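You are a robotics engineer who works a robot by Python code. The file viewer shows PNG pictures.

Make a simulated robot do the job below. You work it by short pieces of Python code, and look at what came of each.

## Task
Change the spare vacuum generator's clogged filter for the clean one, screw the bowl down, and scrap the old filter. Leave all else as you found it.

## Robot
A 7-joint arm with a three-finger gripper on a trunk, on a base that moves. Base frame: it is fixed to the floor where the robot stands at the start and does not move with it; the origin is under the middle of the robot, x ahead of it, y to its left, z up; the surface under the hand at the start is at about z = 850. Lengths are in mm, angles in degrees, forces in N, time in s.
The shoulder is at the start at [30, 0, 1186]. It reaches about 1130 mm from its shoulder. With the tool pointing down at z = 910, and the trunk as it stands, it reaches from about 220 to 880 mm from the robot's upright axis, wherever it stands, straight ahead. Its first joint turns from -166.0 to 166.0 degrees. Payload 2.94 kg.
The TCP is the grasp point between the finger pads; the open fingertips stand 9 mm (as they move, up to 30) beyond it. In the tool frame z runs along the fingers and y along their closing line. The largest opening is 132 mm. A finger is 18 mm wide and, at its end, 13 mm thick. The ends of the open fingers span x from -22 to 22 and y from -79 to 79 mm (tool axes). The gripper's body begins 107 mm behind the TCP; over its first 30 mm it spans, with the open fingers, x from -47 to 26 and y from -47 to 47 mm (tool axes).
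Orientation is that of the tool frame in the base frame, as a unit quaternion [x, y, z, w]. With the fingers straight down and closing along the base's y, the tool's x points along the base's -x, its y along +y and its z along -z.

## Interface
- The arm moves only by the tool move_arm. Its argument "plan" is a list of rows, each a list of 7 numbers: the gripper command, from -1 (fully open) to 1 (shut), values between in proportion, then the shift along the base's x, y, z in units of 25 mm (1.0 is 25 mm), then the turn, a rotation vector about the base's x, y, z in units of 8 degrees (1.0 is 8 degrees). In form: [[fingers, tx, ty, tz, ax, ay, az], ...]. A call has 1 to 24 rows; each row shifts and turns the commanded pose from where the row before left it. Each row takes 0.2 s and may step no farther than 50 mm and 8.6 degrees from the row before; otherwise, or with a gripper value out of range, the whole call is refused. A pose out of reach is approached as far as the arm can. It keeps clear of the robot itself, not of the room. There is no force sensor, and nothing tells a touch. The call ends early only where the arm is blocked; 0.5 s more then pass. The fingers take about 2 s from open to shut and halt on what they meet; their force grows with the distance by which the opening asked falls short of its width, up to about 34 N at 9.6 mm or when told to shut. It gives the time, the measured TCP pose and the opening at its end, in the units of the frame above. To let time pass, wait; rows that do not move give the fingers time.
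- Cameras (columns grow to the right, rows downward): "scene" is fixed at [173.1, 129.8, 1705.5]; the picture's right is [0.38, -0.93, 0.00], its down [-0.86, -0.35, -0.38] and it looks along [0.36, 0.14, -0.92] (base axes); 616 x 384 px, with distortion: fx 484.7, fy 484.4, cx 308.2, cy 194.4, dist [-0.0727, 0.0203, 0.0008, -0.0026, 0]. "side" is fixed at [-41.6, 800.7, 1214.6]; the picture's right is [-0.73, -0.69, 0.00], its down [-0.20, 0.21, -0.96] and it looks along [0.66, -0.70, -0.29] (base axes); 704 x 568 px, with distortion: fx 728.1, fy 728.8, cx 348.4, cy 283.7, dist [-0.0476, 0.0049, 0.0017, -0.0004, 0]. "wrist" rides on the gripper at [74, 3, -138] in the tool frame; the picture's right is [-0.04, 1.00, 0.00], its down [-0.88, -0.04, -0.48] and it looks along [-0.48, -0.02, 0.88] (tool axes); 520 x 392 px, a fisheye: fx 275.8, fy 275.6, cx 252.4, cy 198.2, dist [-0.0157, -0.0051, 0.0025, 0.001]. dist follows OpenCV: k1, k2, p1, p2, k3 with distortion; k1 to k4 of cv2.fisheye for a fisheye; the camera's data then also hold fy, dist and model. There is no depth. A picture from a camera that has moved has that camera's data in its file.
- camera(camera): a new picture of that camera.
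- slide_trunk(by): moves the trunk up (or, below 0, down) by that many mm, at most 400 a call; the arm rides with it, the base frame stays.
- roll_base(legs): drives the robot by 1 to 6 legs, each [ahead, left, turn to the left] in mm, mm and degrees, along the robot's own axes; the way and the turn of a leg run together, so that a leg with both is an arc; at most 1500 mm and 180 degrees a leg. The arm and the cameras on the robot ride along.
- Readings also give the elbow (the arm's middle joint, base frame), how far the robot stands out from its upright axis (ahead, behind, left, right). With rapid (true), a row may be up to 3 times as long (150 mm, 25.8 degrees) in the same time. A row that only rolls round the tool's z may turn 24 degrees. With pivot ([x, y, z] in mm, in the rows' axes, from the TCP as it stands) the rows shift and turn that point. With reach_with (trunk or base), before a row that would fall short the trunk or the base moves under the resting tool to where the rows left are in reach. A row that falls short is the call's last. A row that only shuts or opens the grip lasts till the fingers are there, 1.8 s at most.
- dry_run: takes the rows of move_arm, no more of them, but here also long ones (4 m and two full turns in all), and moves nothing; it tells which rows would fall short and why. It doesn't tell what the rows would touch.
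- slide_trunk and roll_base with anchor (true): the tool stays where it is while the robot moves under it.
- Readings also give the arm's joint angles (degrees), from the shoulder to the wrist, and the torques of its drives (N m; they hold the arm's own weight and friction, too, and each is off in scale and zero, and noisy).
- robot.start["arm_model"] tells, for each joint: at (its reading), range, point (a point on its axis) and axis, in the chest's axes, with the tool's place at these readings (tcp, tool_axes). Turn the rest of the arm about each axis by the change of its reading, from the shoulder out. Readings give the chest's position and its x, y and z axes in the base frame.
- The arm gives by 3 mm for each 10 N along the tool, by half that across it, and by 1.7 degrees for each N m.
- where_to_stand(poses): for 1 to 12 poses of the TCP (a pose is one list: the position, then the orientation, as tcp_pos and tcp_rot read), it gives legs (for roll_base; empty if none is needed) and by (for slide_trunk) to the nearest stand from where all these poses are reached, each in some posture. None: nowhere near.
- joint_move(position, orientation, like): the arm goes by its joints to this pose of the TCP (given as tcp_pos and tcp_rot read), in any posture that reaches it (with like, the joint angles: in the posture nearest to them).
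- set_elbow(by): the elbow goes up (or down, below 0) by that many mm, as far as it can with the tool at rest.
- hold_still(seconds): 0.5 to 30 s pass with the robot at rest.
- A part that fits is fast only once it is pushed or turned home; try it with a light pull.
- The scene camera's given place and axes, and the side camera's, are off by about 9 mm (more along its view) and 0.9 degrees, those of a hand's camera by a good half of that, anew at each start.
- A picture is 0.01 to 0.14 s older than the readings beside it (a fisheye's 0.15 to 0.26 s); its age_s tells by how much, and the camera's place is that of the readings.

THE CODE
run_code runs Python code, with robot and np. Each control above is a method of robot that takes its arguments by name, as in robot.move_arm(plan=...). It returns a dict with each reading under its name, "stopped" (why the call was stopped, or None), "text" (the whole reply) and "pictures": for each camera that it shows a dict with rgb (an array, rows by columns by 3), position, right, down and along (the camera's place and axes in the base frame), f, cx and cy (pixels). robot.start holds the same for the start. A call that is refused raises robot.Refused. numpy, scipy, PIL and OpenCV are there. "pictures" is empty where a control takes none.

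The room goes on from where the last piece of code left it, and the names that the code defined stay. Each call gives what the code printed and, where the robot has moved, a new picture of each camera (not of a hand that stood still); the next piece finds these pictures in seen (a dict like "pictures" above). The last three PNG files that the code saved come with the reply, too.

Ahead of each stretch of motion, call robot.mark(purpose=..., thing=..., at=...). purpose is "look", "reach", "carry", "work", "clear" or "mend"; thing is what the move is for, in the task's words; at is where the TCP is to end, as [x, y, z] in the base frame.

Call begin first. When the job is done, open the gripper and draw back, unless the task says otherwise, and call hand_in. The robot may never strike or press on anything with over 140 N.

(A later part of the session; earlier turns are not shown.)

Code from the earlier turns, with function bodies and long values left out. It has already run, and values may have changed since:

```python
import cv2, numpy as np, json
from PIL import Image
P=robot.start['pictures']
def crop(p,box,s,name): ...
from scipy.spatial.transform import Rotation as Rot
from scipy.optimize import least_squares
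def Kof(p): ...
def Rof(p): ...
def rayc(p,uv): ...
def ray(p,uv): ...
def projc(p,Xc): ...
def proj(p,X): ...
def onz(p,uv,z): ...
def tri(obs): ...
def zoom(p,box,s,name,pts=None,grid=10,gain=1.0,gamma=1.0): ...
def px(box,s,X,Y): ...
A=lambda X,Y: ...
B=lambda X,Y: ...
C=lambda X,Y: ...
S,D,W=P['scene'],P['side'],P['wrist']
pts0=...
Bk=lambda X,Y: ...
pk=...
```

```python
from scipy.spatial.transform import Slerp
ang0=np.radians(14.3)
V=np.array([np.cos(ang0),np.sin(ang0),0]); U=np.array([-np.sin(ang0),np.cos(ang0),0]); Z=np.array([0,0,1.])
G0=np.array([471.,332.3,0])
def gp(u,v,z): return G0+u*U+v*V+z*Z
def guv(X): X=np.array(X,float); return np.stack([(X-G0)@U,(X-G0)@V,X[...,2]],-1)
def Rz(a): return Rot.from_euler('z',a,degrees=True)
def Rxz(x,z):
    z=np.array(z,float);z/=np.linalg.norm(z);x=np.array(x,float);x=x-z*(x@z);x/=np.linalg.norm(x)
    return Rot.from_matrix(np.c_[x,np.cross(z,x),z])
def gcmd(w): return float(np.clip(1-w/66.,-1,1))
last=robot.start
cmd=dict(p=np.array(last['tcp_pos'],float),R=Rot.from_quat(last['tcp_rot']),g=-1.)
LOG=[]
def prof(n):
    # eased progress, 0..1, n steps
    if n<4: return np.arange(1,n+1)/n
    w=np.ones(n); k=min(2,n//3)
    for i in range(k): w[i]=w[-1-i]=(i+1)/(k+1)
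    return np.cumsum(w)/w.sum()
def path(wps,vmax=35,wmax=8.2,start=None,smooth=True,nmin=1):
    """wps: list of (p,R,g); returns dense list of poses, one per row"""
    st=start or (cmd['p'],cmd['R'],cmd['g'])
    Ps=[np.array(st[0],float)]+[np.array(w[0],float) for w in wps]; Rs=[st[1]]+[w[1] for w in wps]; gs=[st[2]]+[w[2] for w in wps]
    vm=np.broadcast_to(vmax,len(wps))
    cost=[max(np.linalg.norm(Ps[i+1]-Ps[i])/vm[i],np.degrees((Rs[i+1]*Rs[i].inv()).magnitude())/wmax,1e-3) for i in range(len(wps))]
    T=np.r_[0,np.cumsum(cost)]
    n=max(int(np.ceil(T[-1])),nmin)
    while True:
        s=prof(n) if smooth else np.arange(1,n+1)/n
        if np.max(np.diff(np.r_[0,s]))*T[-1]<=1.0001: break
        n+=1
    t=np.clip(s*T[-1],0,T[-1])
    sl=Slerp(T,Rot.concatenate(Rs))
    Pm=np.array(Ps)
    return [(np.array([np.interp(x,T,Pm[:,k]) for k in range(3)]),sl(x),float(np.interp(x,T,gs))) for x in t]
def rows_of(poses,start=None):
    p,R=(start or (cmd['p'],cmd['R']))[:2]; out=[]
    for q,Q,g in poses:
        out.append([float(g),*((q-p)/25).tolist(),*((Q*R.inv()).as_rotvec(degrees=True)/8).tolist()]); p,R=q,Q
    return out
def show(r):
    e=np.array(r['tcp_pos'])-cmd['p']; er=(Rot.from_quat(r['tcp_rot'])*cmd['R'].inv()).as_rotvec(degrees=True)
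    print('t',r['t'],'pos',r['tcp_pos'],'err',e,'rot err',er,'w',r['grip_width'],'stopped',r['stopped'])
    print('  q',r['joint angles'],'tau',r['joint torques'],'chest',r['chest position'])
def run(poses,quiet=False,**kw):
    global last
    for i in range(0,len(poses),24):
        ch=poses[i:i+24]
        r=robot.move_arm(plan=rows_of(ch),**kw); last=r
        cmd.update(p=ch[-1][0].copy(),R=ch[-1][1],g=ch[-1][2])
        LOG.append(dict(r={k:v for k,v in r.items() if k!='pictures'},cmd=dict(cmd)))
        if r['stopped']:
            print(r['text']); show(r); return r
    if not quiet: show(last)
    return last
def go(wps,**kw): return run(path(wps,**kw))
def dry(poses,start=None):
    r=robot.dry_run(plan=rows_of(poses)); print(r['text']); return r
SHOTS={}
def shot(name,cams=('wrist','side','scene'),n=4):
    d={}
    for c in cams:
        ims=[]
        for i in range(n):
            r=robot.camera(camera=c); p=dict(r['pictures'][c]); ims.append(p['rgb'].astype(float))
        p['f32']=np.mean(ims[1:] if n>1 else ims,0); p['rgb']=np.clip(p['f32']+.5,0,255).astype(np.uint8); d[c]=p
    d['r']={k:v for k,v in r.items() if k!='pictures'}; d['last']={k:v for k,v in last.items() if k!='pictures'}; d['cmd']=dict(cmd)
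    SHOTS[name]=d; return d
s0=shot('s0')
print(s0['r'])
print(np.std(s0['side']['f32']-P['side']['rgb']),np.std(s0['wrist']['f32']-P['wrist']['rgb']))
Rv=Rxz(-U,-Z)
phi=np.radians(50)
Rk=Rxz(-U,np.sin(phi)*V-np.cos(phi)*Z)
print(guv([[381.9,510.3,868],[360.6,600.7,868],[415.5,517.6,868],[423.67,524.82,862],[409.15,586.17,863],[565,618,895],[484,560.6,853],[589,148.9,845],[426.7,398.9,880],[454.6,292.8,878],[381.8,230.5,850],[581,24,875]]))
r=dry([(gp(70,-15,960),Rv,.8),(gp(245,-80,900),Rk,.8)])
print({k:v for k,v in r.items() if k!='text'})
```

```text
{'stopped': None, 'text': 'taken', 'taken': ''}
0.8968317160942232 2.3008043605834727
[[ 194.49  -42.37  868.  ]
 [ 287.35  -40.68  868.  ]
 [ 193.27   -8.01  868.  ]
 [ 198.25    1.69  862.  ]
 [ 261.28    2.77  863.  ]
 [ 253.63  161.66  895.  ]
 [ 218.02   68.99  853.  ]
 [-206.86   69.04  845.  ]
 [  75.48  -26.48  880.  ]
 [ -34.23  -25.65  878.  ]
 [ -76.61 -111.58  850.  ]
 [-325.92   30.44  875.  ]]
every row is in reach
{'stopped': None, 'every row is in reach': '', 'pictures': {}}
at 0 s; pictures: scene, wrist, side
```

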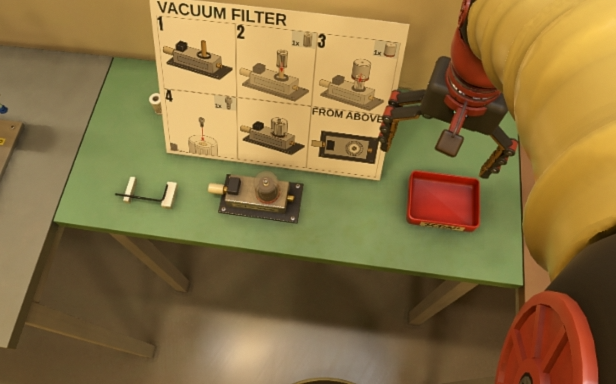

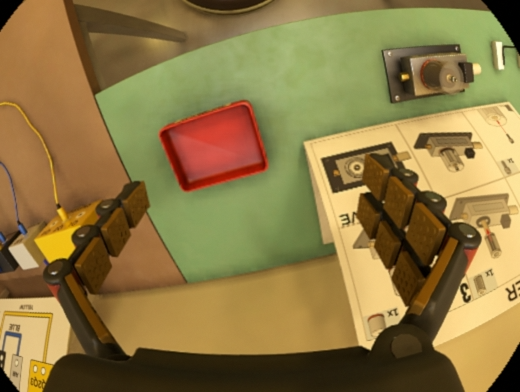

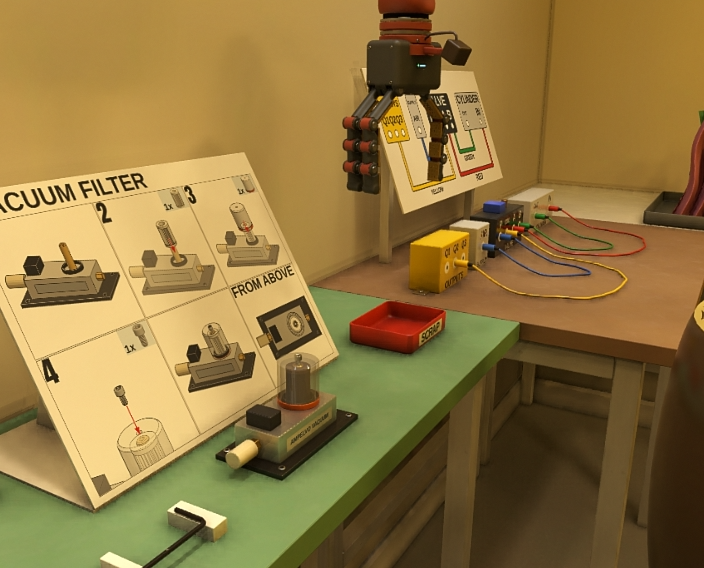

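```python
AM=robot.start['arm_model']
def fk(q,chest=None):
    R=np.eye(3);t=np.zeros(3);pts=[]
    for i in range(7):
        a=np.array(AM['axis'][i]);a/=np.linalg.norm(a);p=np.array(AM['point'][i])
        pts.append(R@p+t)
        Ri=Rot.from_rotvec(a*np.radians(q[i]-AM['at'][i])).as_matrix()
        t=R@(p-Ri@p)+t;R=R@Ri
    Ca=np.array(robot.start['chest axes']).T; c=np.array(chest if chest is not None else last['chest position'])
    return Ca@(R@np.array(AM['tcp'])+t)+c, Rot.from_matrix(Ca@R@np.array(AM['tool_axes']).T), [Ca@p+c for p in pts]
def ik(p,R,q0):
    def f(q):
        a,b,_=fk(q); return np.r_[a-p,300*(b*R.inv()).as_rotvec(),0.01*(q-q0)]
    return least_squares(f,np.array(q0,float)).x
def ikpath(poses,q0=None,every=1):
    q=np.array(q0 if q0 is not None else last['joint angles'],float);out=[]
    for i,(p,R,g) in enumerate(poses):
        q=ik(p,R,q);out.append(q)
    return np.array(out)
print(fk(last['joint angles'])[0])
w12=gcmd(14)
R1=Rz(-25)*Rv
poses=path([(gp(-40,-15,1015),R1,w12)],vmax=35)
print(len(poses)); print(ikpath(poses+path([(gp(75,-15,945),Rv,w12),(gp(235,-80,910),Rk,w12)],start=poses[-1]))[::3])
robot.mark(purpose='reach',thing='hex key',at=gp(232,-60,885).tolist())
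run(poses); s1=shot('s1')
```

```text
[ 542.31   73.78 1092.67]
12
[[ -9.14   7.05  22.42  99.77  -0.12  50.89   6.58]
 [-15.87   6.91  23.77 101.32  -0.1   48.07  -7.85]
 [-23.57   8.    25.02 101.65  -0.07  45.37 -23.96]
 [-31.14  10.34  25.91 100.49  -0.02  43.26 -40.21]
 [-34.61  12.18  26.3   99.26   0.    42.25 -46.85]
 [-42.24  19.42  27.18  93.96   0.    39.43 -56.45]
 [-55.55  13.48  39.16  93.21 -29.38  23.67 -22.78]
 [-72.53   0.8   72.97  71.93 -77.13  35.58  34.58]]
t 3.7 pos [465.3, 290.2, 1016.3] err [-1.04  0.37  1.3 ] rot err [-0.16  0.02 -0.01] w 13.5 stopped None
  q [-33.6, 10.2, 26.5, 100.2, 0.0, 43.0, -45.7] tau [-0.28, -19.88, -18.09, -12.35, -0.08, 0.06, -0.1] chest [3.9, 3.8, 1183.9]
at 4 s; pictures: scene, wrist, side
```

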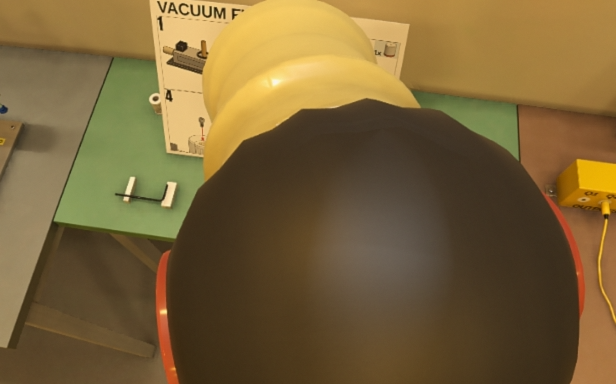

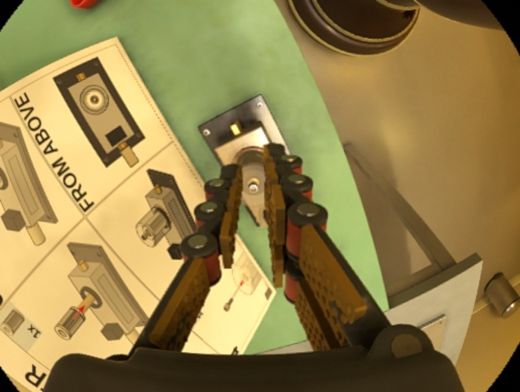

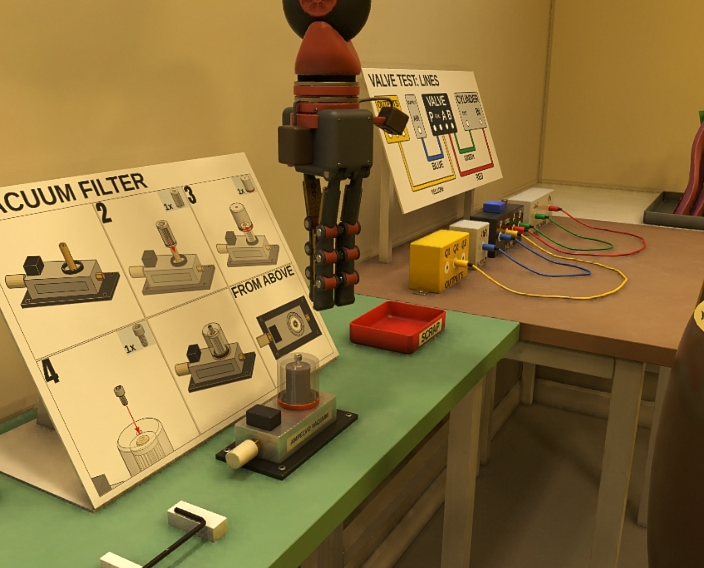

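```python
zoom(s1['wrist'],(180,85,340,275),6,'a.png',gamma=.7)
zoom(s1['side'],(270,160,390,320),7,'b.png',gamma=.7)
print(s1['wrist']['position'],s1['wrist']['right'],s1['wrist']['along'],s1['side']['position'],s1['scene']['position'])
def toolpose(s):
    l=s['last']; return np.array(l['tcp_pos'],float),Rot.from_quat(l['tcp_rot'])
for s in (s0,s1):
    p,R=toolpose(s); print(R.inv().apply(s['wrist']['position']-p), R.inv().as_matrix()@Rof(s['wrist']))
print(last['text'])
```

```text
[ 449.7  219.  1154.7] [-0.97  0.23  0.  ] [ 0.1   0.46 -0.88] [ -41.6  800.7 1214.6] [ 173.1  129.8 1705.5]
[  72.47    4.33 -137.16] [[-0.04 -0.88 -0.48]
 [ 1.   -0.04 -0.02]
 [-0.   -0.48  0.88]]
[  73.25    2.06 -138.19] [[-0.04 -0.88 -0.48]
 [ 1.   -0.04 -0.02]
 [-0.   -0.48  0.88]]
t: 3.7
tcp_pos: [465.3, 290.2, 1016.3]
tcp_rot: [-0.638, 0.77, -0.001, -0.001]
grip_width: 13.5
joint angles: [-33.6, 10.2, 26.5, 100.2, 0.0, 43.0, -45.7]
joint torques: [-0.28, -19.88, -18.09, -12.35, -0.08, 0.06, -0.1]
elbow: [200.7, 112.4, 1561.2]
joints allow a turn about the tool's z of: [210.0, -120.0]
trunk travel left (down, up): [-250.0, 290.0]
robot x, y, heading: [1.4, 3.5, 0.1]
stands out: [533.0, 270.0, 354.0, 270.0]
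chest position: [3.9, 3.8, 1183.9]
chest axes: [[1.0, 0.0, -0.0036], [0.0, 1.0, -0.003], [0.0036, 0.003, 1.0]]
at 4 s; pictures: a.png, b.png
```

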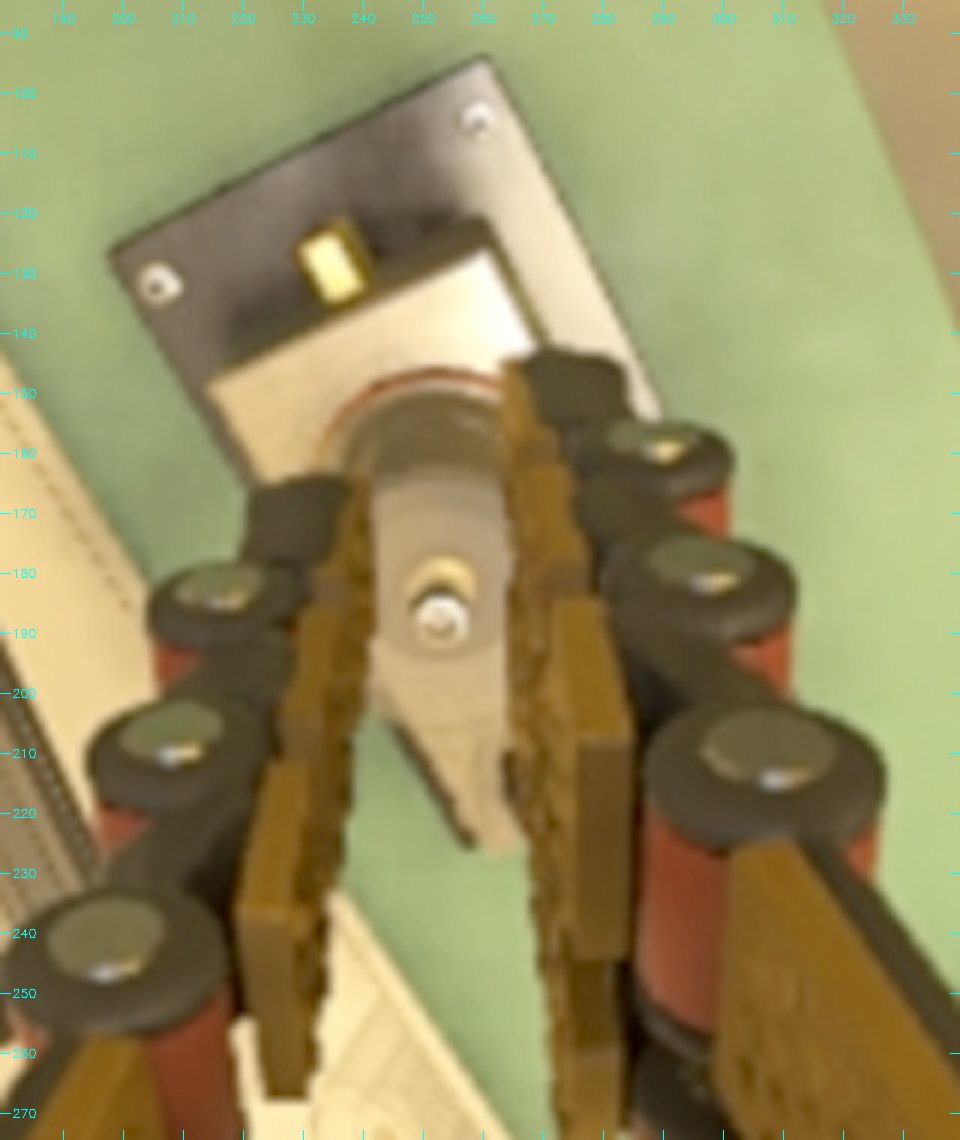

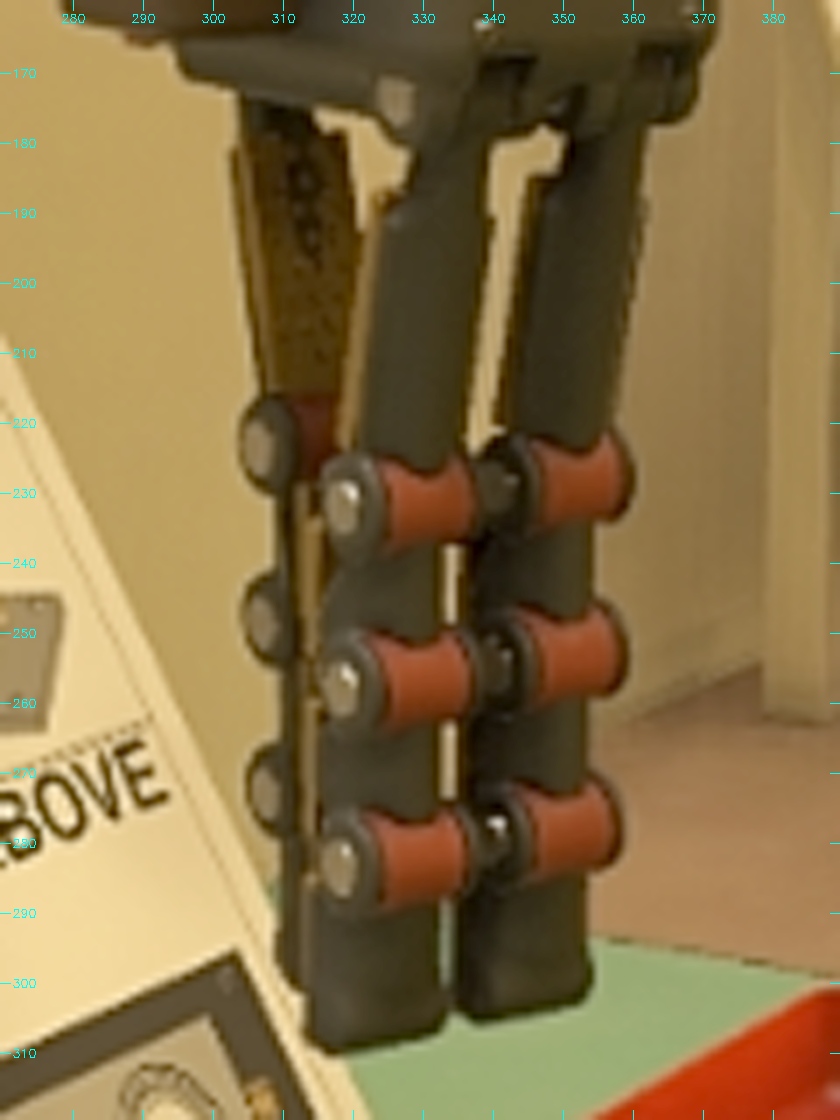

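```python
go([(gp(45,-15,985),Rz(-6)*Rv,w12),(gp(78,-15,948),Rv,w12)])
s2=shot('s2',n=9)
uv=proj(s2['wrist'],gp(0,0,932)); print(uv)
zoom(s2['wrist'],(uv[0]-25,uv[1]-25,uv[0]+25,uv[1]+25),18,'a.png',grid=5)
zoom(s2['wrist'],(0,0,520,392),3,'b.png',grid=20)
```

```text
t 5.1 pos [437.8, 405.4, 948.3] err [0.6  1.22 0.3 ] rot err [-0.13  0.39 -0.17] w 13.5 stopped None
  q [-44.6, 20.8, 27.7, 92.0, 0.3, 39.5, -59.8] tau [0.56, -24.3, -18.23, -11.29, -0.13, -0.14, -0.12] chest [4.4, 5.4, 1185.5]
[219.4   57.29]
at 5 s; pictures: scene, wrist, side, a.png, b.png
```

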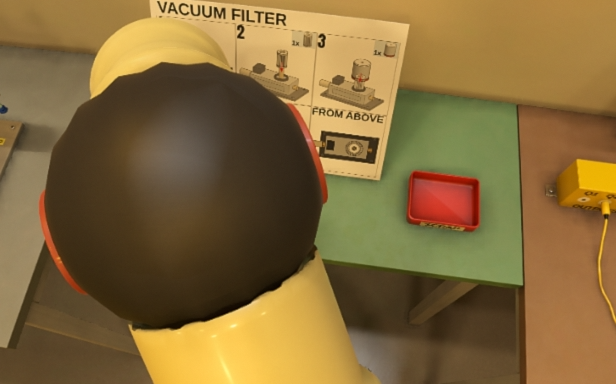

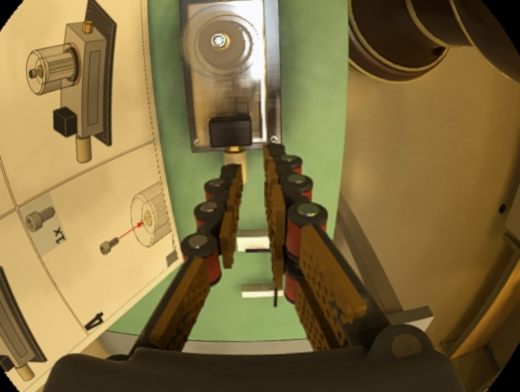

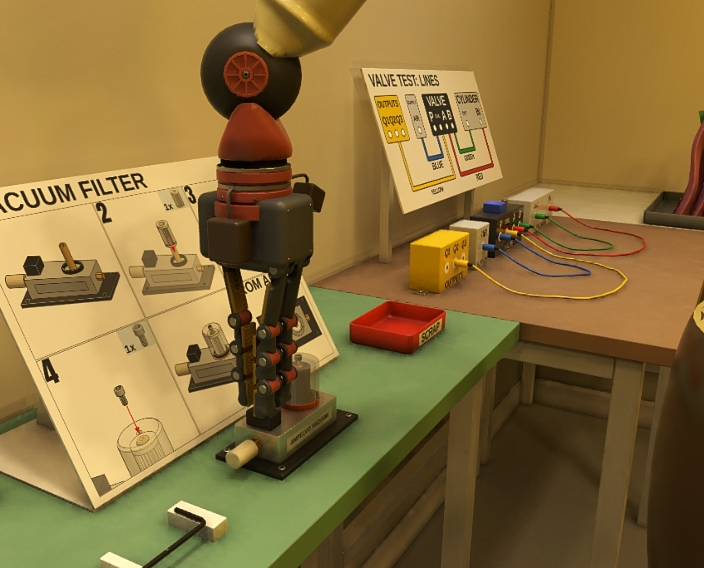

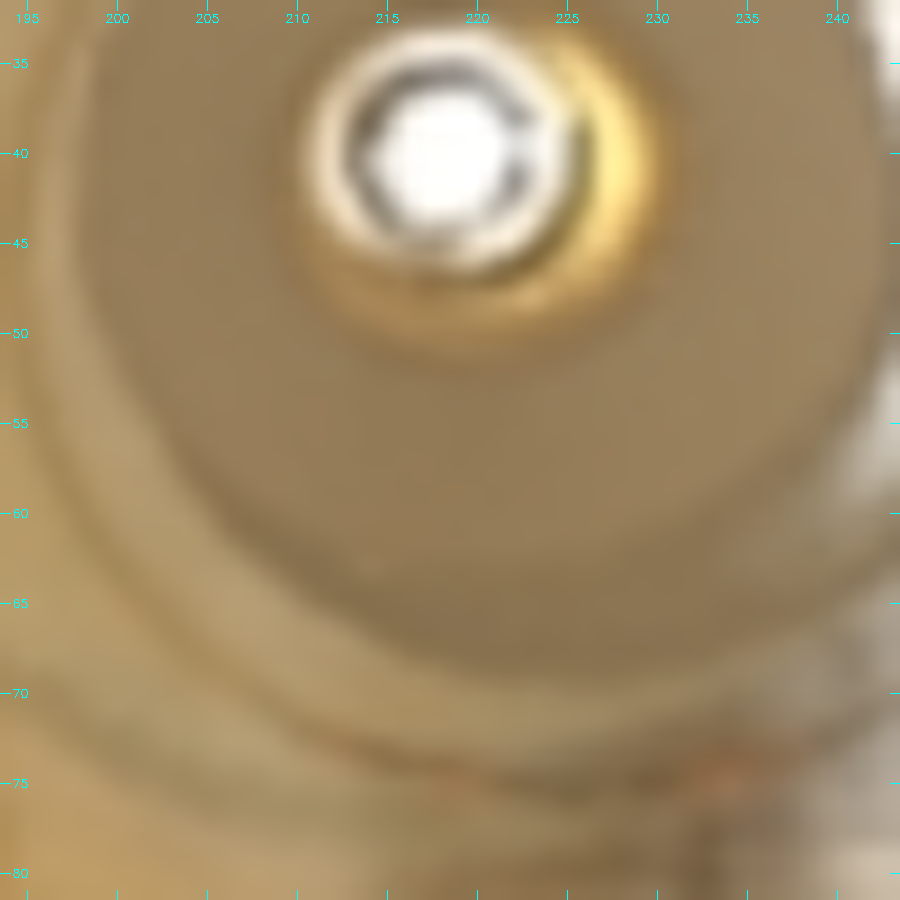

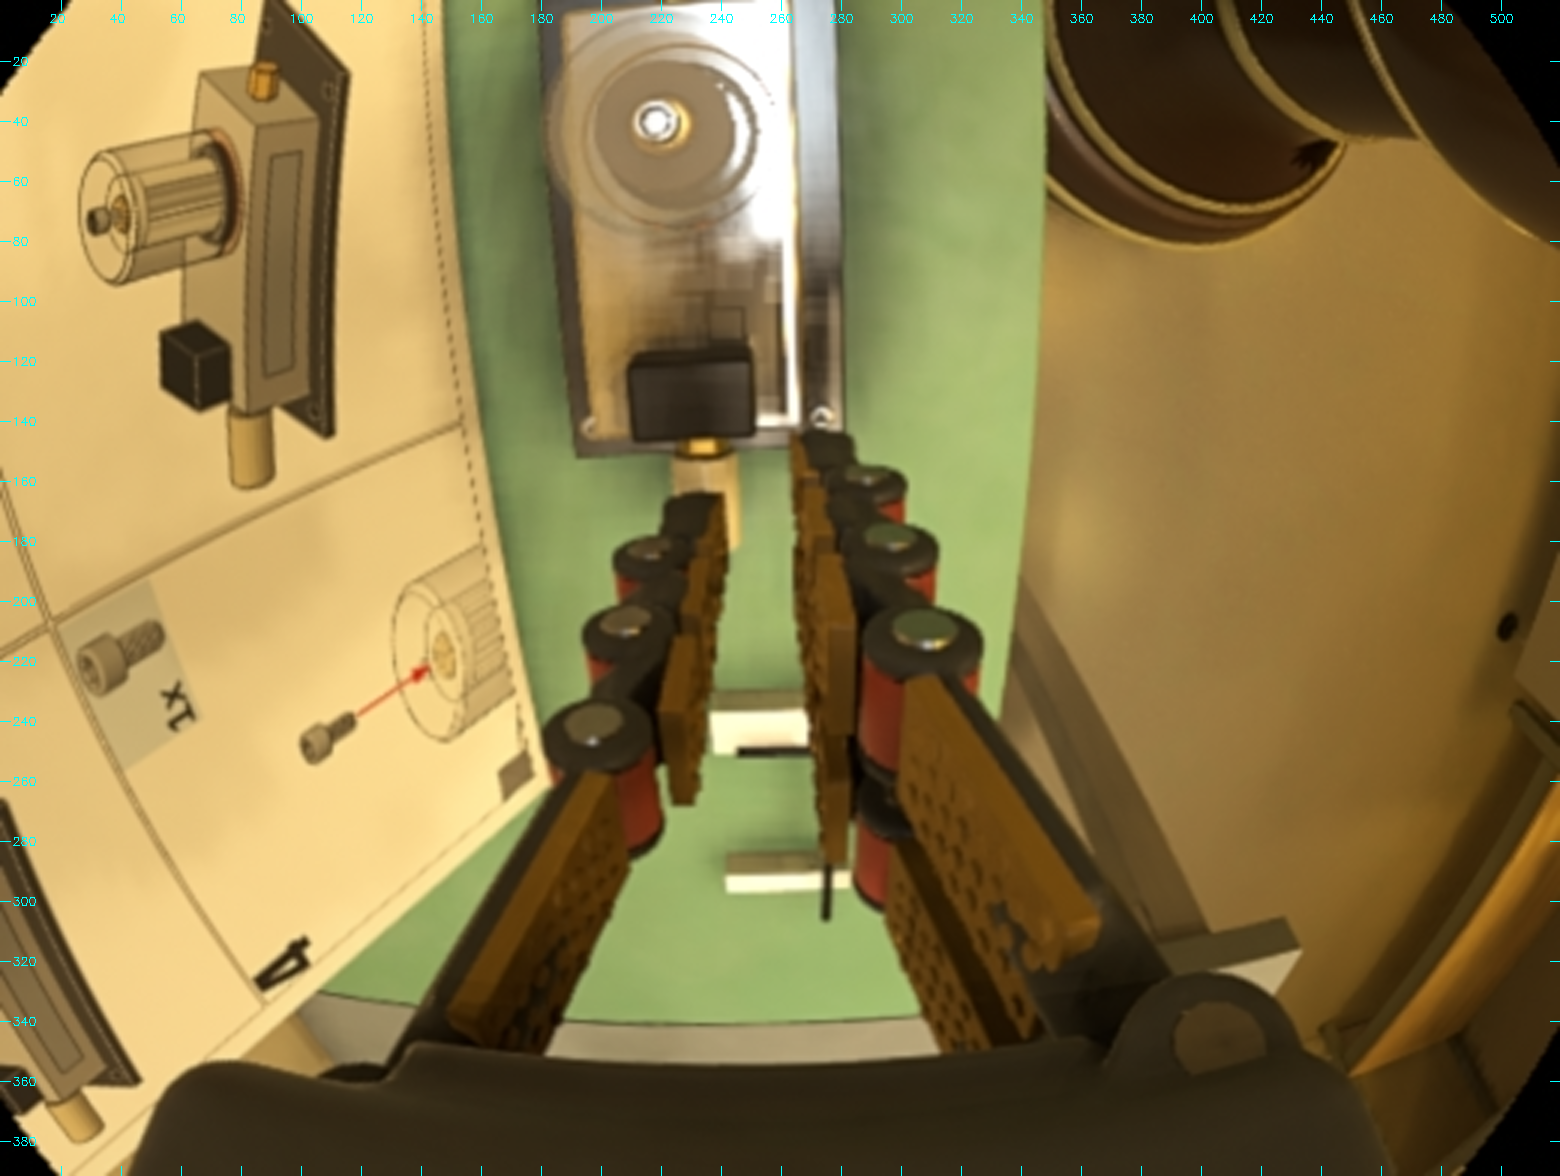

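```python
import copy
# manual observations: name -> {(shot,cam):uv}
OBS={k:{('s0',c):uv for c,uv in v.items()} for k,v in {**pts0,**pk}.items()}
def add(sh,cam,box,s,**kw):
    for k,xy in kw.items(): OBS.setdefault(k,{})[(sh,cam)]=px(box,s,*xy)
add('s1','wrist',(180,85),6,screwtop=(439,621),b_fr=(477,119),b_br=(159,284),pl_fr=(486,57),body_fr=(488,251),pl_br=(108,256))
add('s0','wrist',(375,25),9,pl_br=(147,703)); add('s0','scene',(105,160),7,pl_br=(1390,167))
add('s2','wrist',(0,0),3,b_fl=(822,417),card_bl=(556,783),r2_br=(726,876),r2_bl=(726,892),k_short=(737,752),k_tip=(826,921))
OBS['screwtop'][('s2','wrist')]=(218.0,40.0)
add('s0','scene',(105,160),7,k_tip=(70,238))
CAL=dict(wrist=np.zeros(6),side=np.zeros(6),scene=np.zeros(6)); DP={}
pc0=np.array([74,3,-138.]); 
Rc0=Rot.from_matrix(np.mean([toolpose(s)[1].inv().as_matrix()@Rof(s['wrist']) for s in (s0,s1,s2)],0))
def camtool(cal=None):
    c=(cal or CAL)['wrist']; return pc0+c[:3], Rot.from_rotvec(c[3:],degrees=True)*Rc0
def meas_tool(sh):
    s=SHOTS[sh]; p,R=toolpose(s)
    R2=Rot.from_matrix(Rof(s['wrist']))*Rc0.inv(); Rm=Rot.concatenate([R,R2]).mean()
    p2=s['wrist']['position']-Rm.apply(pc0)
    return (p+p2)/2,Rm
MT={}
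def tool(sh,dp=None):
    if sh not in MT: MT[sh]=meas_tool(sh)
    p,R=MT[sh]; d=(dp if dp is not None else DP).get(sh,np.zeros(6))
    return p+d[:3],Rot.from_rotvec(d[3:],degrees=True)*R
def cam(sh,c,cal=None,dp=None):
    cal=cal or CAL; q=dict(SHOTS[sh][c])
    if c=='wrist':
        p,R=tool(sh,dp); a,b=camtool(cal); pos=p+R.apply(a); M=(R*b).as_matrix()
    else:
        pos=q['position']+cal[c][:3]; M=Rot.from_rotvec(cal[c][3:],degrees=True).as_matrix()@Rof(q)
    q.update(position=pos,right=M[:,0],down=M[:,1],along=M[:,2]); return q
for sh in SHOTS:
    s=SHOTS[sh];p,R=toolpose(s); R2=Rot.from_matrix(Rof(s['wrist']))*Rc0.inv()
    print(sh,(R2*R.inv()).as_rotvec(degrees=True),s['wrist']['position']-R.apply(pc0)-p)
PT={}
SIG={}
def ba(verbose=True,extra=None):
    names=[k for k in OBS if len(OBS[k])>=2]
    shots=sorted({sh for k in names for sh,c in OBS[k] if c=='wrist'})
    for k in names:
        if k not in PT: PT[k]=tri([(cam(sh,c),uv) for (sh,c),uv in OBS[k].items()])[0]
    views={}
    for i,k in enumerate(names):
        for v,uv in OBS[k].items(): views.setdefault(v,[]).append((i,uv,SIG.get(k,.5)))
    views={v:(np.array([a[0] for a in l]),np.array([a[1] for a in l]),np.array([a[2] for a in l])) for v,l in views.items()}
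    def un(x):
        cal=dict(wrist=x[:6],side=x[6:12],scene=x[12:18]); dp={s:x[18+6*i:24+6*i] for i,s in enumerate(shots)}
        return cal,dp,x[18+6*len(shots):].reshape(-1,3)
    def f(x,det=False):
        cal,dp,X=un(x); r=[cal['wrist']/[3,3,3,.35,.35,.35],cal['side']/[5.5,5.5,5,.55,.55,.55],cal['scene']/[5,5,6,.55,.55,.55]]
        r+=[dp[s]/[.6,.6,.6,.15,.15,.15] for s in shots]; dd={}
        for (sh,c),(ii,uv,sg) in views.items():
            e=proj(cam(sh,c,cal,dp),X[ii]).reshape(-1,2)-uv; dd[(sh,c)]=(ii,e); r.append((e/sg[:,None]).ravel())
        if extra: r.append(extra(dict(zip(names,X)),cal,dp))
        return dd if det else np.concatenate(r)
    x0=np.r_[CAL['wrist'],CAL['side'],CAL['scene'],np.concatenate([DP.get(s,np.zeros(6)) for s in shots]),np.concatenate([PT[k] for k in names])]
    res=least_squares(f,x0,loss='soft_l1',f_scale=2.,x_scale='jac',max_nfev=30)
    cal,dp,X=un(res.x); CAL.update(cal);DP.update(dp);PT.update(dict(zip(names,X)))
    if verbose:
        sd=np.sqrt(np.diag(np.linalg.pinv(res.jac.T@res.jac)))
        for i,c in enumerate(('wrist','side','scene')): print(c,CAL[c],'sd',sd[6*i:6*i+6])
        for s in shots: print(s,DP[s])
        for v,(ii,e) in f(res.x,True).items(): print(v,len(ii),'rms %.2f'%np.sqrt((e**2).mean()),[names[i] for i,a in zip(ii,e) if np.linalg.norm(a)>1.5])
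    return res
def flat(X,cal,dp):
    return np.array([X['b_fl'][2]-X['b_fr'][2],X['b_br'][2]-X['b_fr'][2],X['card_bl'][2]-X['card_br'][2],X['r1_br'][2]-X['r2_bl'][2],X['r1_fl'][2]-X['r1_bl'][2]])/.5
ba(extra=flat)
for k in PT: print(k,PT[k],guv(PT[k]))
```

```text
s0 [ 0.01 -0.06  0.03] [ 1.52  1.32 -0.84]
s1 [0.   0.18 0.04] [1.07 0.56 0.19]
s2 [ 0.01 -0.19 -0.07] [-0.3  -1.12  0.44]
wrist [-0.63  0.93  0.38  0.33 -0.37 -0.21] sd [1.51 1.31 2.65 0.18 0.23 0.24]
side [-2.73  2.58  5.13 -0.7   0.25 -0.21] sd [3.77 3.98 3.7  0.17 0.31 0.24]
scene [ 4.11 -4.08 -5.56  0.11 -0.19 -0.19] sd [4.12 3.5  4.18 0.21 0.27 0.24]
s0 [ 0.04 -0.1   0.05 -0.08 -0.03  0.04]
s1 [-0.38  0.23 -0.18  0.06  0.06 -0.01]
s2 [ 0.31 -0.11  0.12 -0.   -0.06 -0.  ]
('s0', 'scene') 21 rms 0.21 []
('s0', 'side') 18 rms 0.15 []
('s0', 'wrist') 11 rms 0.16 []
('s1', 'wrist') 6 rms 0.19 []
('s2', 'wrist') 7 rms 0.28 []
screwtop [472.61 325.   936.95] [ -7.47  -0.25 936.95]
b_fl [421.03 394.97 856.44] [ 73.07 -32.94 856.44]
b_fr [452.45 267.97 856.15] [-57.76 -33.86 856.15]
b_br [516.65 284.27 856.11] [-57.82  32.37 856.11]
body_fl [429.15 390.93 884.89] [ 67.15 -26.07 884.89]
body_fr [455.66 285.61 884.21] [-41.45 -26.4  884.21]
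pl_fl [411.97 402.6  854.21] [ 82.7  -39.84 854.21]
pl_fr [448.57 257.22 853.53] [-67.21 -40.28 853.53]
card_br [587.16 144.03 854.74] [-211.13   66.06  854.74]
card_bl [486.5  553.6  854.59] [210.62  69.68 854.59]
card_tr [ 733.29  179.51 1114.07] [-212.85  216.42 1114.07]
r1_br [434.33 499.74 862.85] [171.31   5.82 862.85]
r1_bl [428.67 517.39 863.18] [189.81   4.7  863.18]
r1_fl [380.79 505.17 863.13] [189.8  -44.72 863.13]
r1_fr [386.87 486.87 861.8 ] [170.56 -43.34 861.8 ]
r2_br [414.4  579.54 862.96] [253.56   6.22 862.96]
r2_bl [411.99 589.15 862.92] [263.46   6.26 862.92]
k_short [422.81 513.13 865.55] [187.13  -2.03 865.55]
k_mark [379.66 549.76 867.07] [233.28 -34.8  867.07]
pl_br [525.82 277.12 851.83] [-67.01  39.5  851.83]
k_tip [368.78 596.57 866.2 ] [281.33 -33.78 866.2 ]
at 5 s; pictures: none, as the robot has not moved
```

```python
def wcam(cal=None):
    a,b=camtool(cal);M=b.as_matrix();q=dict(s0['wrist']);q.update(position=a,right=M[:,0],down=M[:,1],along=M[:,2]);return q
def onplane(p,uv,n,d):
    o,r=ray(p,uv);n=np.array(n,float);return o+r*(d-o@n)/(r@n)
zoom(s0['wrist'],(115,170,165,235),12,None)
a=np.hstack([zoom(s0['wrist'],(112,170,162,240),12,None,grid=5,gamma=.7),zoom(s0['wrist'],(348,147,398,217),12,None,grid=5,gamma=.7)])
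Image.fromarray(a).save('a.png')
zoom(s2['wrist'],(210,135,305,200),14,'b.png',grid=5,gamma=.6)
zoom(s2['side'],(225,365,300,435),14,'c.png',grid=5,gamma=.6)
```

```text
at 5 s; pictures: a.png, b.png, c.png
```

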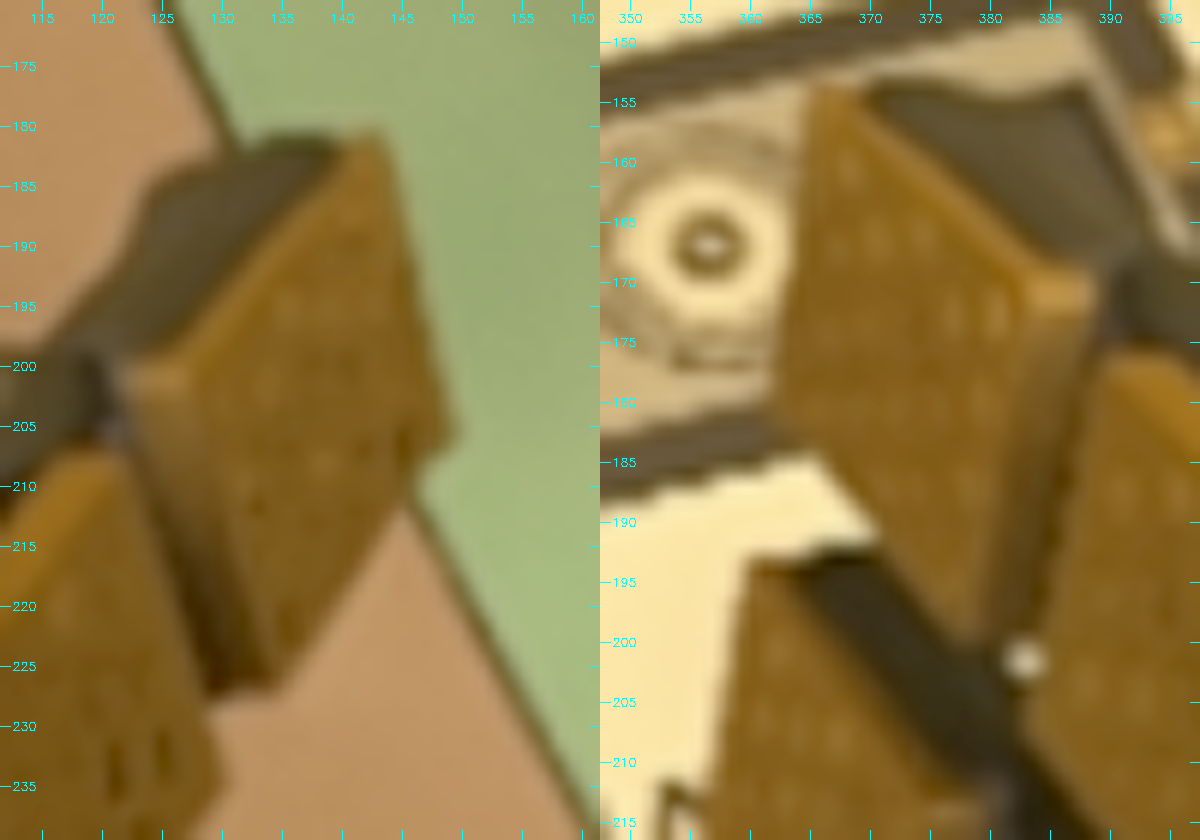

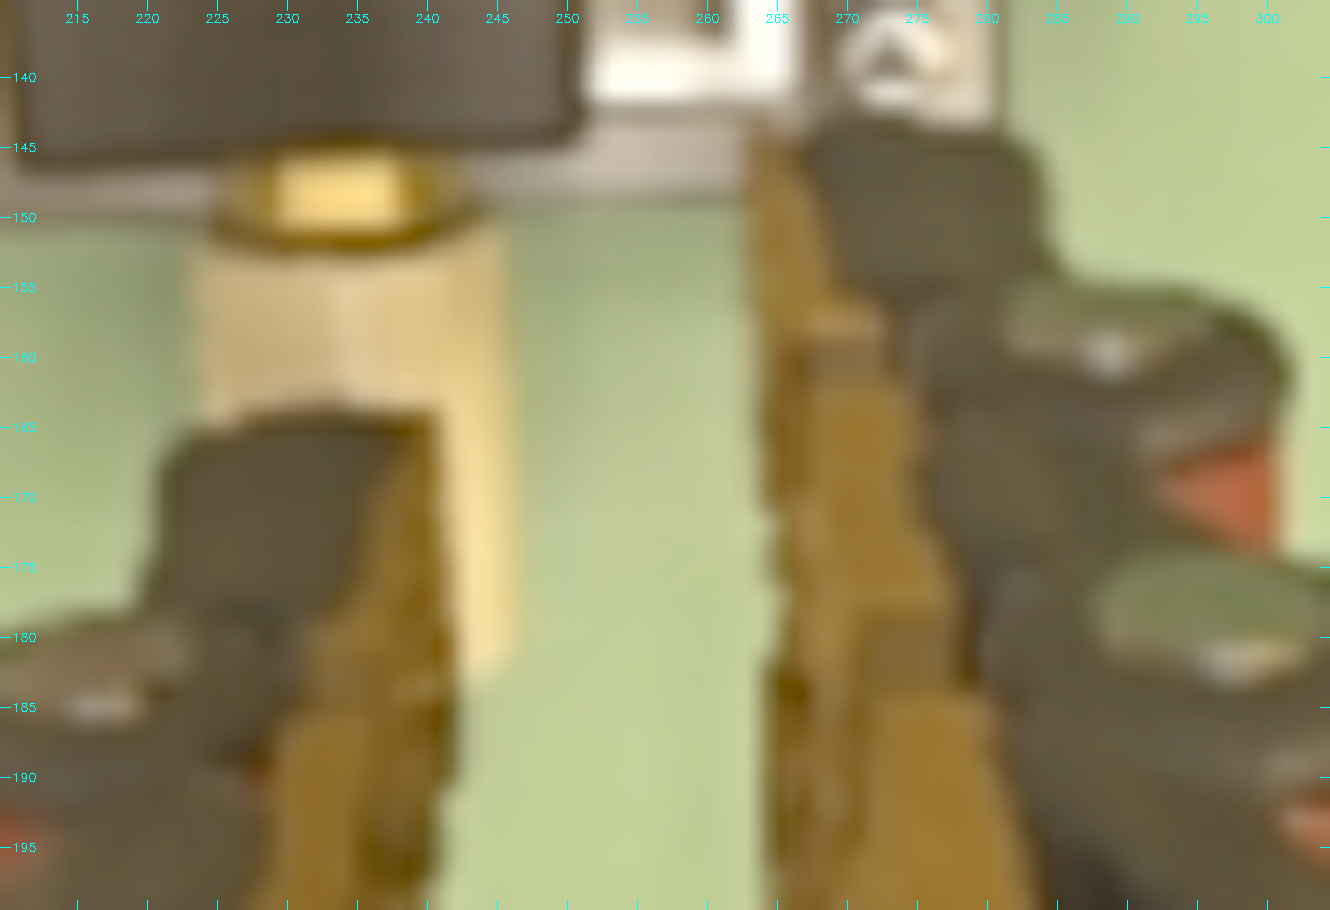

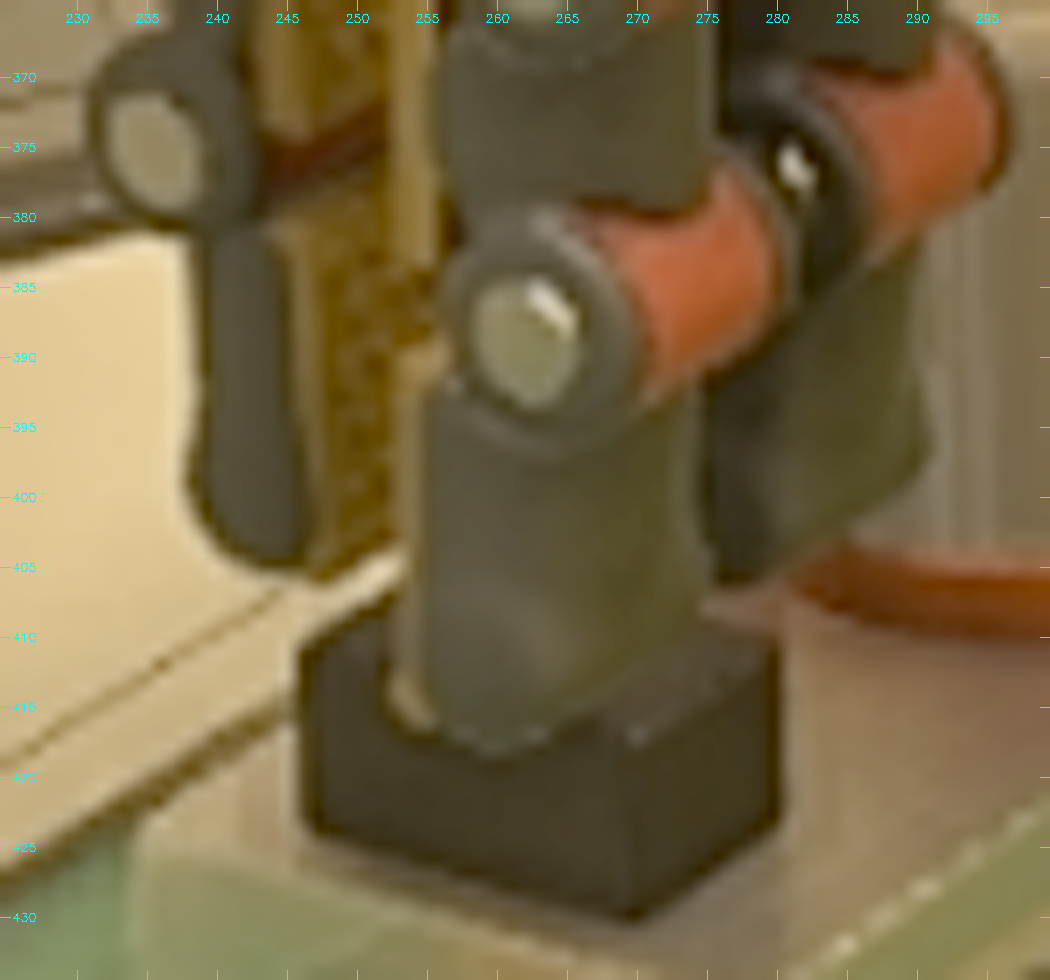

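```python
def cardframe():
    o=PT['card_bl'];ex=PT['card_br']-o;L=np.linalg.norm(ex);ex/=L
    ey=PT['card_tr']-PT['card_br'];ey-=ex*(ey@ex);H=np.linalg.norm(ey);ey/=H
    return o,ex,ey,L,H
def gray(p): return cv2.cvtColor(p['f32'].astype(np.float32),cv2.COLOR_RGB2GRAY)
def rectcard(sh,c,res=2.):
    o,ex,ey,L,H=CF; q=cam(sh,c)
    a,b=np.meshgrid(np.arange(0,424,1/res),np.arange(300,0,-1/res)); X=o+a[...,None]*ex+b[...,None]*ey
    uv=proj(q,X.reshape(-1,3)).reshape(*a.shape,2).astype(np.float32)
    Xc=(X-q['position'])@Rof(q); cosv=Xc[...,2]/np.linalg.norm(Xc,axis=-1)
    im=cv2.remap(gray(q),uv[...,0],uv[...,1],cv2.INTER_CUBIC,borderValue=0)
    h,w=q['rgb'].shape[:2]; m=(uv[...,0]>3)&(uv[...,0]<w-4)&(uv[...,1]>3)&(uv[...,1]<h-4)&(cosv>.52)
    return im*m,m,X
CF=cardframe(); print(CF[3],CF[4])
ref,mref,XC=rectcard('s0','side'); ref2,mref2,_=rectcard('s0','scene')
cs=cv2.goodFeaturesToTrack(cv2.GaussianBlur(ref2,(0,0),3),45,.02,45,mask=cv2.erode(mref2.astype(np.uint8),np.ones((50,50))),blockSize=21).reshape(-1,2).astype(int)
cs=[c for c in cs if 30<c[0]<815 and 30<c[1]<570]
def matchcard(sh,c,r=24,sr=8,th=.93):
    im,m,_=rectcard(sh,c); im=cv2.GaussianBlur(im,(0,0),2.2);n=0; q=cam(sh,c)
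    for i,(x,y) in enumerate(cs):
        R_=ref if mref[y-r:y+r+1,x-r:x+r+1].all() else None
        if R_ is None: continue
        if y-r-sr<0 or x-r-sr<0 or y+r+sr>=m.shape[0] or x+r+sr>=m.shape[1] or not m[y-r-sr:y+r+sr+1,x-r-sr:x+r+sr+1].all(): continue
        t=refb[y-r:y+r+1,x-r:x+r+1]; cc=cv2.matchTemplate(im[y-r-sr:y+r+sr+1,x-r-sr:x+r+sr+1],t,cv2.TM_CCOEFF_NORMED)
        j,k=np.unravel_index(cc.argmax(),cc.shape)
        if cc.max()<th or min(j,k)==0 or max(j,k)==2*sr: continue
        g=np.array([cc[j,k+1]-cc[j,k-1],cc[j+1,k]-cc[j-1,k]])/2; hxy=(cc[j+1,k+1]+cc[j-1,k-1]-cc[j+1,k-1]-cc[j-1,k+1])/4
        Hh=np.array([[cc[j,k+1]+cc[j,k-1]-2*cc[j,k],hxy],[hxy,cc[j+1,k]+cc[j-1,k]-2*cc[j,k]]]); d=-np.linalg.solve(Hh,g)+[k-sr,j-sr]
        X=XC[y,x]+CF[1]*d[0]/2-CF[2]*d[1]/2
        OBS.setdefault('c%d'%i,{})[(sh,c)]=tuple(proj(q,X)); SIG['c%d'%i]=.3; n+=1
    return n
refb=cv2.GaussianBlur(ref,(0,0),2.2)
for v in [('s0','side'),('s0','scene'),('s0','wrist'),('s1','wrist'),('s2','wrist')]: print(v,matchcard(*v))
def extra(X,cal,dp):
    C=np.array([X[k] for k in X if k[0]=='c' and k[1].isdigit()]); C=C-C.mean(0)
    n=np.cross(CF[1],CF[2]); co=np.linalg.lstsq(C@np.c_[CF[1],CF[2]],C@n,rcond=None)[0]
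    return np.r_[flat(X,cal,dp),(C@n-C@np.c_[CF[1],CF[2]]@co)/.1]
ba(extra=extra)
for k in PT:
    if not k[1].isdigit() or k[0]!='c': print(k,PT[k],guv(PT[k]))
w=wcam()
for nm,uv,y in [('thumb tip near',(143.3,180.2),-66),('thumb tip far',(149.7,206.3),-66),('thumb top near',(127,200.5),-66),('f1 tip near',(364.7,153.5),66),('f1 tip far',(361.5,181.5),66),('f2 tip near',(359.8,192.7),66),('f1 top near',(383,171),66)]:
    print(nm,onplane(w,uv,[0,1,0],y))
print(onplane(w,(241,163.6),[1,0,0],9),onplane(w,(262.9,143.5),[1,0,0],22))
p,R=tool('s2');q=cam('s2','side')
for nm,uv,x in [('thumb tip',(247,406),-9),('f2 tip',(253,416.3),-22)]:
    n=R.apply([1,0,0]);print(nm,R.inv().apply(onplane(q,uv,n,n@p+x)-p))
```

```text
421.7627573555076 299.771943504688
('s0', 'side') 37
('s0', 'scene') 36
('s0', 'wrist') 11
('s1', 'wrist') 21
('s2', 'wrist') 5
wrist [ 0.21  0.12  0.52  0.21 -0.57 -0.16] sd [0.98 1.01 2.59 0.13 0.13 0.22]
side [-3.48  2.12  5.22 -0.7   0.08 -0.19] sd [3.12 3.4  3.   0.12 0.2  0.22]
scene [ 2.83 -5.21 -4.94  0.16 -0.34 -0.15] sd [2.74 2.54 3.52 0.15 0.19 0.22]
s0 [-0.01 -0.08  0.11 -0.06  0.03  0.  ]
s1 [-0.27  0.28 -0.31  0.1   0.05 -0.  ]
s2 [ 0.28 -0.16  0.17  0.03 -0.04  0.03]
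('s0', 'scene') 56 rms 0.14 []
('s0', 'side') 55 rms 0.11 []
('s0', 'wrist') 22 rms 0.15 []
('s1', 'wrist') 27 rms 0.08 []
('s2', 'wrist') 12 rms 0.30 []
screwtop [472.99 324.67 938.21] [ -7.89   0.04 938.21]
b_fl [421.57 394.66 857.94] [ 72.64 -32.5  857.94]
b_fr [452.9  267.81 857.69] [-58.02 -33.47 857.69]
b_br [516.86 284.05 857.65] [-58.08  32.53 857.65]
body_fl [429.72 390.55 886.28] [ 66.64 -25.62 886.28]
body_fr [456.09 285.31 885.74] [-41.85 -26.05 885.74]
pl_fl [412.6  402.27 855.59] [ 82.22 -39.31 855.59]
pl_fr [449.   257.11 855.14] [-67.43 -39.89 855.14]
card_br [587.48 143.86 856.45] [-211.37   66.33  856.45]
card_bl [487.08 553.21 856.17] [210.09  70.15 856.17]
card_tr [ 733.14  179.24 1116.45] [-213.07  216.21 1116.45]
r1_br [434.89 499.42 864.27] [170.86   6.29 864.27]
r1_bl [429.19 517.09 864.61] [189.39   5.13 864.61]
r1_fl [381.22 504.9  864.53] [189.43 -44.36 864.53]
r1_fr [387.37 486.57 863.17] [170.15 -42.94 863.17]
r2_br [414.93 579.19 864.3 ] [253.09   6.65 864.3 ]
r2_bl [412.51 588.81 864.3 ] [263.     6.68 864.3 ]
k_short [423.37 512.72 866.87] [186.59  -1.59 866.87]
k_mark [380.1  549.47 868.42] [232.89 -34.44 868.42]
pl_br [526.05 276.99 853.16] [-67.19  39.69 853.16]
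k_tip [369.28 596.42 867.4 ] [281.06 -33.33 867.4 ]
thumb tip near [ 10.05 -66.     5.66]
thumb tip far [ -8.52 -66.     5.96]
thumb top near [ 10.48 -66.   -20.16]
f1 tip near [21.98 66.    5.81]
f1 tip far [ 4.2  66.    5.11]
f2 tip near [-3.49 66.    5.13]
f1 top near [ 22.35  66.   -20.45]
[ 9.   -7.15 26.48] [22.    7.18 26.36]
thumb tip [-9.   -8.96 27.38]
f2 tip [-22.     7.4   28.26]
at 5 s; pictures: none, as the robot has not moved
```

```python
def extra2(X,cal,dp):
    w=wcam(cal)
    T=np.array([[9,-66,8],[-9,-66,8],[22,66,8],[4,66,8],[-4,66,8.]]); uv=np.array([(143.3,180.2),(149.7,206.3),(364.7,153.5),(361.5,181.5),(359.8,192.7)])
    return np.r_[extra(X,cal,dp),((proj(w,T)-uv)/2.0).ravel()]
ba(extra=extra2)
for k in ['screwtop','pl_fl','r1_bl','r2_br','k_short','k_mark','k_tip']: print(k,PT[k],guv(PT[k]))
zk=np.array([0,0,1.]); 
Kg=gp(224,-34,865.5)
zt=Rk.apply([0,0,1])
pre=Kg-(23.5+30)*zt
poses=path([(gp(150,-45,945),Slerp([0,1],Rot.concatenate([Rv,Rk]))(.5),w12),(pre,Rk,w12)],vmax=30,wmax=6)
run(poses)
s3=shot('s3',n=7)
zoom(s3['wrist'],(170,60,340,260),6,'a.png',gamma=.6)
zoom(s0['side'],(140,495,220,568),14,'b.png',gamma=.45,grid=5)
```

```text
wrist [ 0.02  0.01  2.41  0.2  -0.56 -0.2 ] sd [0.71 0.64 1.13 0.13 0.13 0.18]
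side [-4.1   2.47  3.72 -0.7   0.1  -0.15] sd [2.78 2.63 2.17 0.11 0.2  0.18]
scene [ 2.87 -5.25 -6.15  0.15 -0.32 -0.12] sd [2.73 2.53 2.51 0.15 0.19 0.18]
s0 [ 0.02 -0.04  0.14 -0.05  0.03  0.  ]
s1 [-0.28  0.23 -0.29  0.1   0.05 -0.01]
s2 [ 0.27 -0.14  0.15  0.04 -0.04  0.02]
('s0', 'scene') 56 rms 0.14 []
('s0', 'side') 55 rms 0.11 []
('s0', 'wrist') 22 rms 0.15 []
('s1', 'wrist') 27 rms 0.08 []
('s2', 'wrist') 12 rms 0.30 []
screwtop [473.04 324.88 936.15] [ -7.69   0.14 936.15]
pl_fl [412.53 402.52 853.47] [ 82.48 -39.31 853.47]
r1_bl [429.06 517.46 862.51] [189.79   5.1  862.51]
r2_br [414.77 579.61 862.19] [253.54   6.6  862.19]
k_short [423.25 513.08 864.76] [186.97  -1.62 864.76]
k_mark [379.91 549.84 866.33] [233.3  -34.53 866.33]
k_tip [369.06 596.84 865.28] [281.52 -33.44 865.28]
t 7.8 pos [342.3, 530.5, 901.6] err [-0.71 -0.34  1.71] rot err [0.12 0.21 0.19] w 13.5 stopped None
  q [-76.7, 4.3, 73.9, 71.8, -89.4, 42.5, 49.8] tau [0.27, -21.06, -19.53, -10.57, -0.72, 1.3, -0.19] chest [2.8, 4.3, 1185.9]
at 8 s; pictures: scene, wrist, side, a.png, b.png
```

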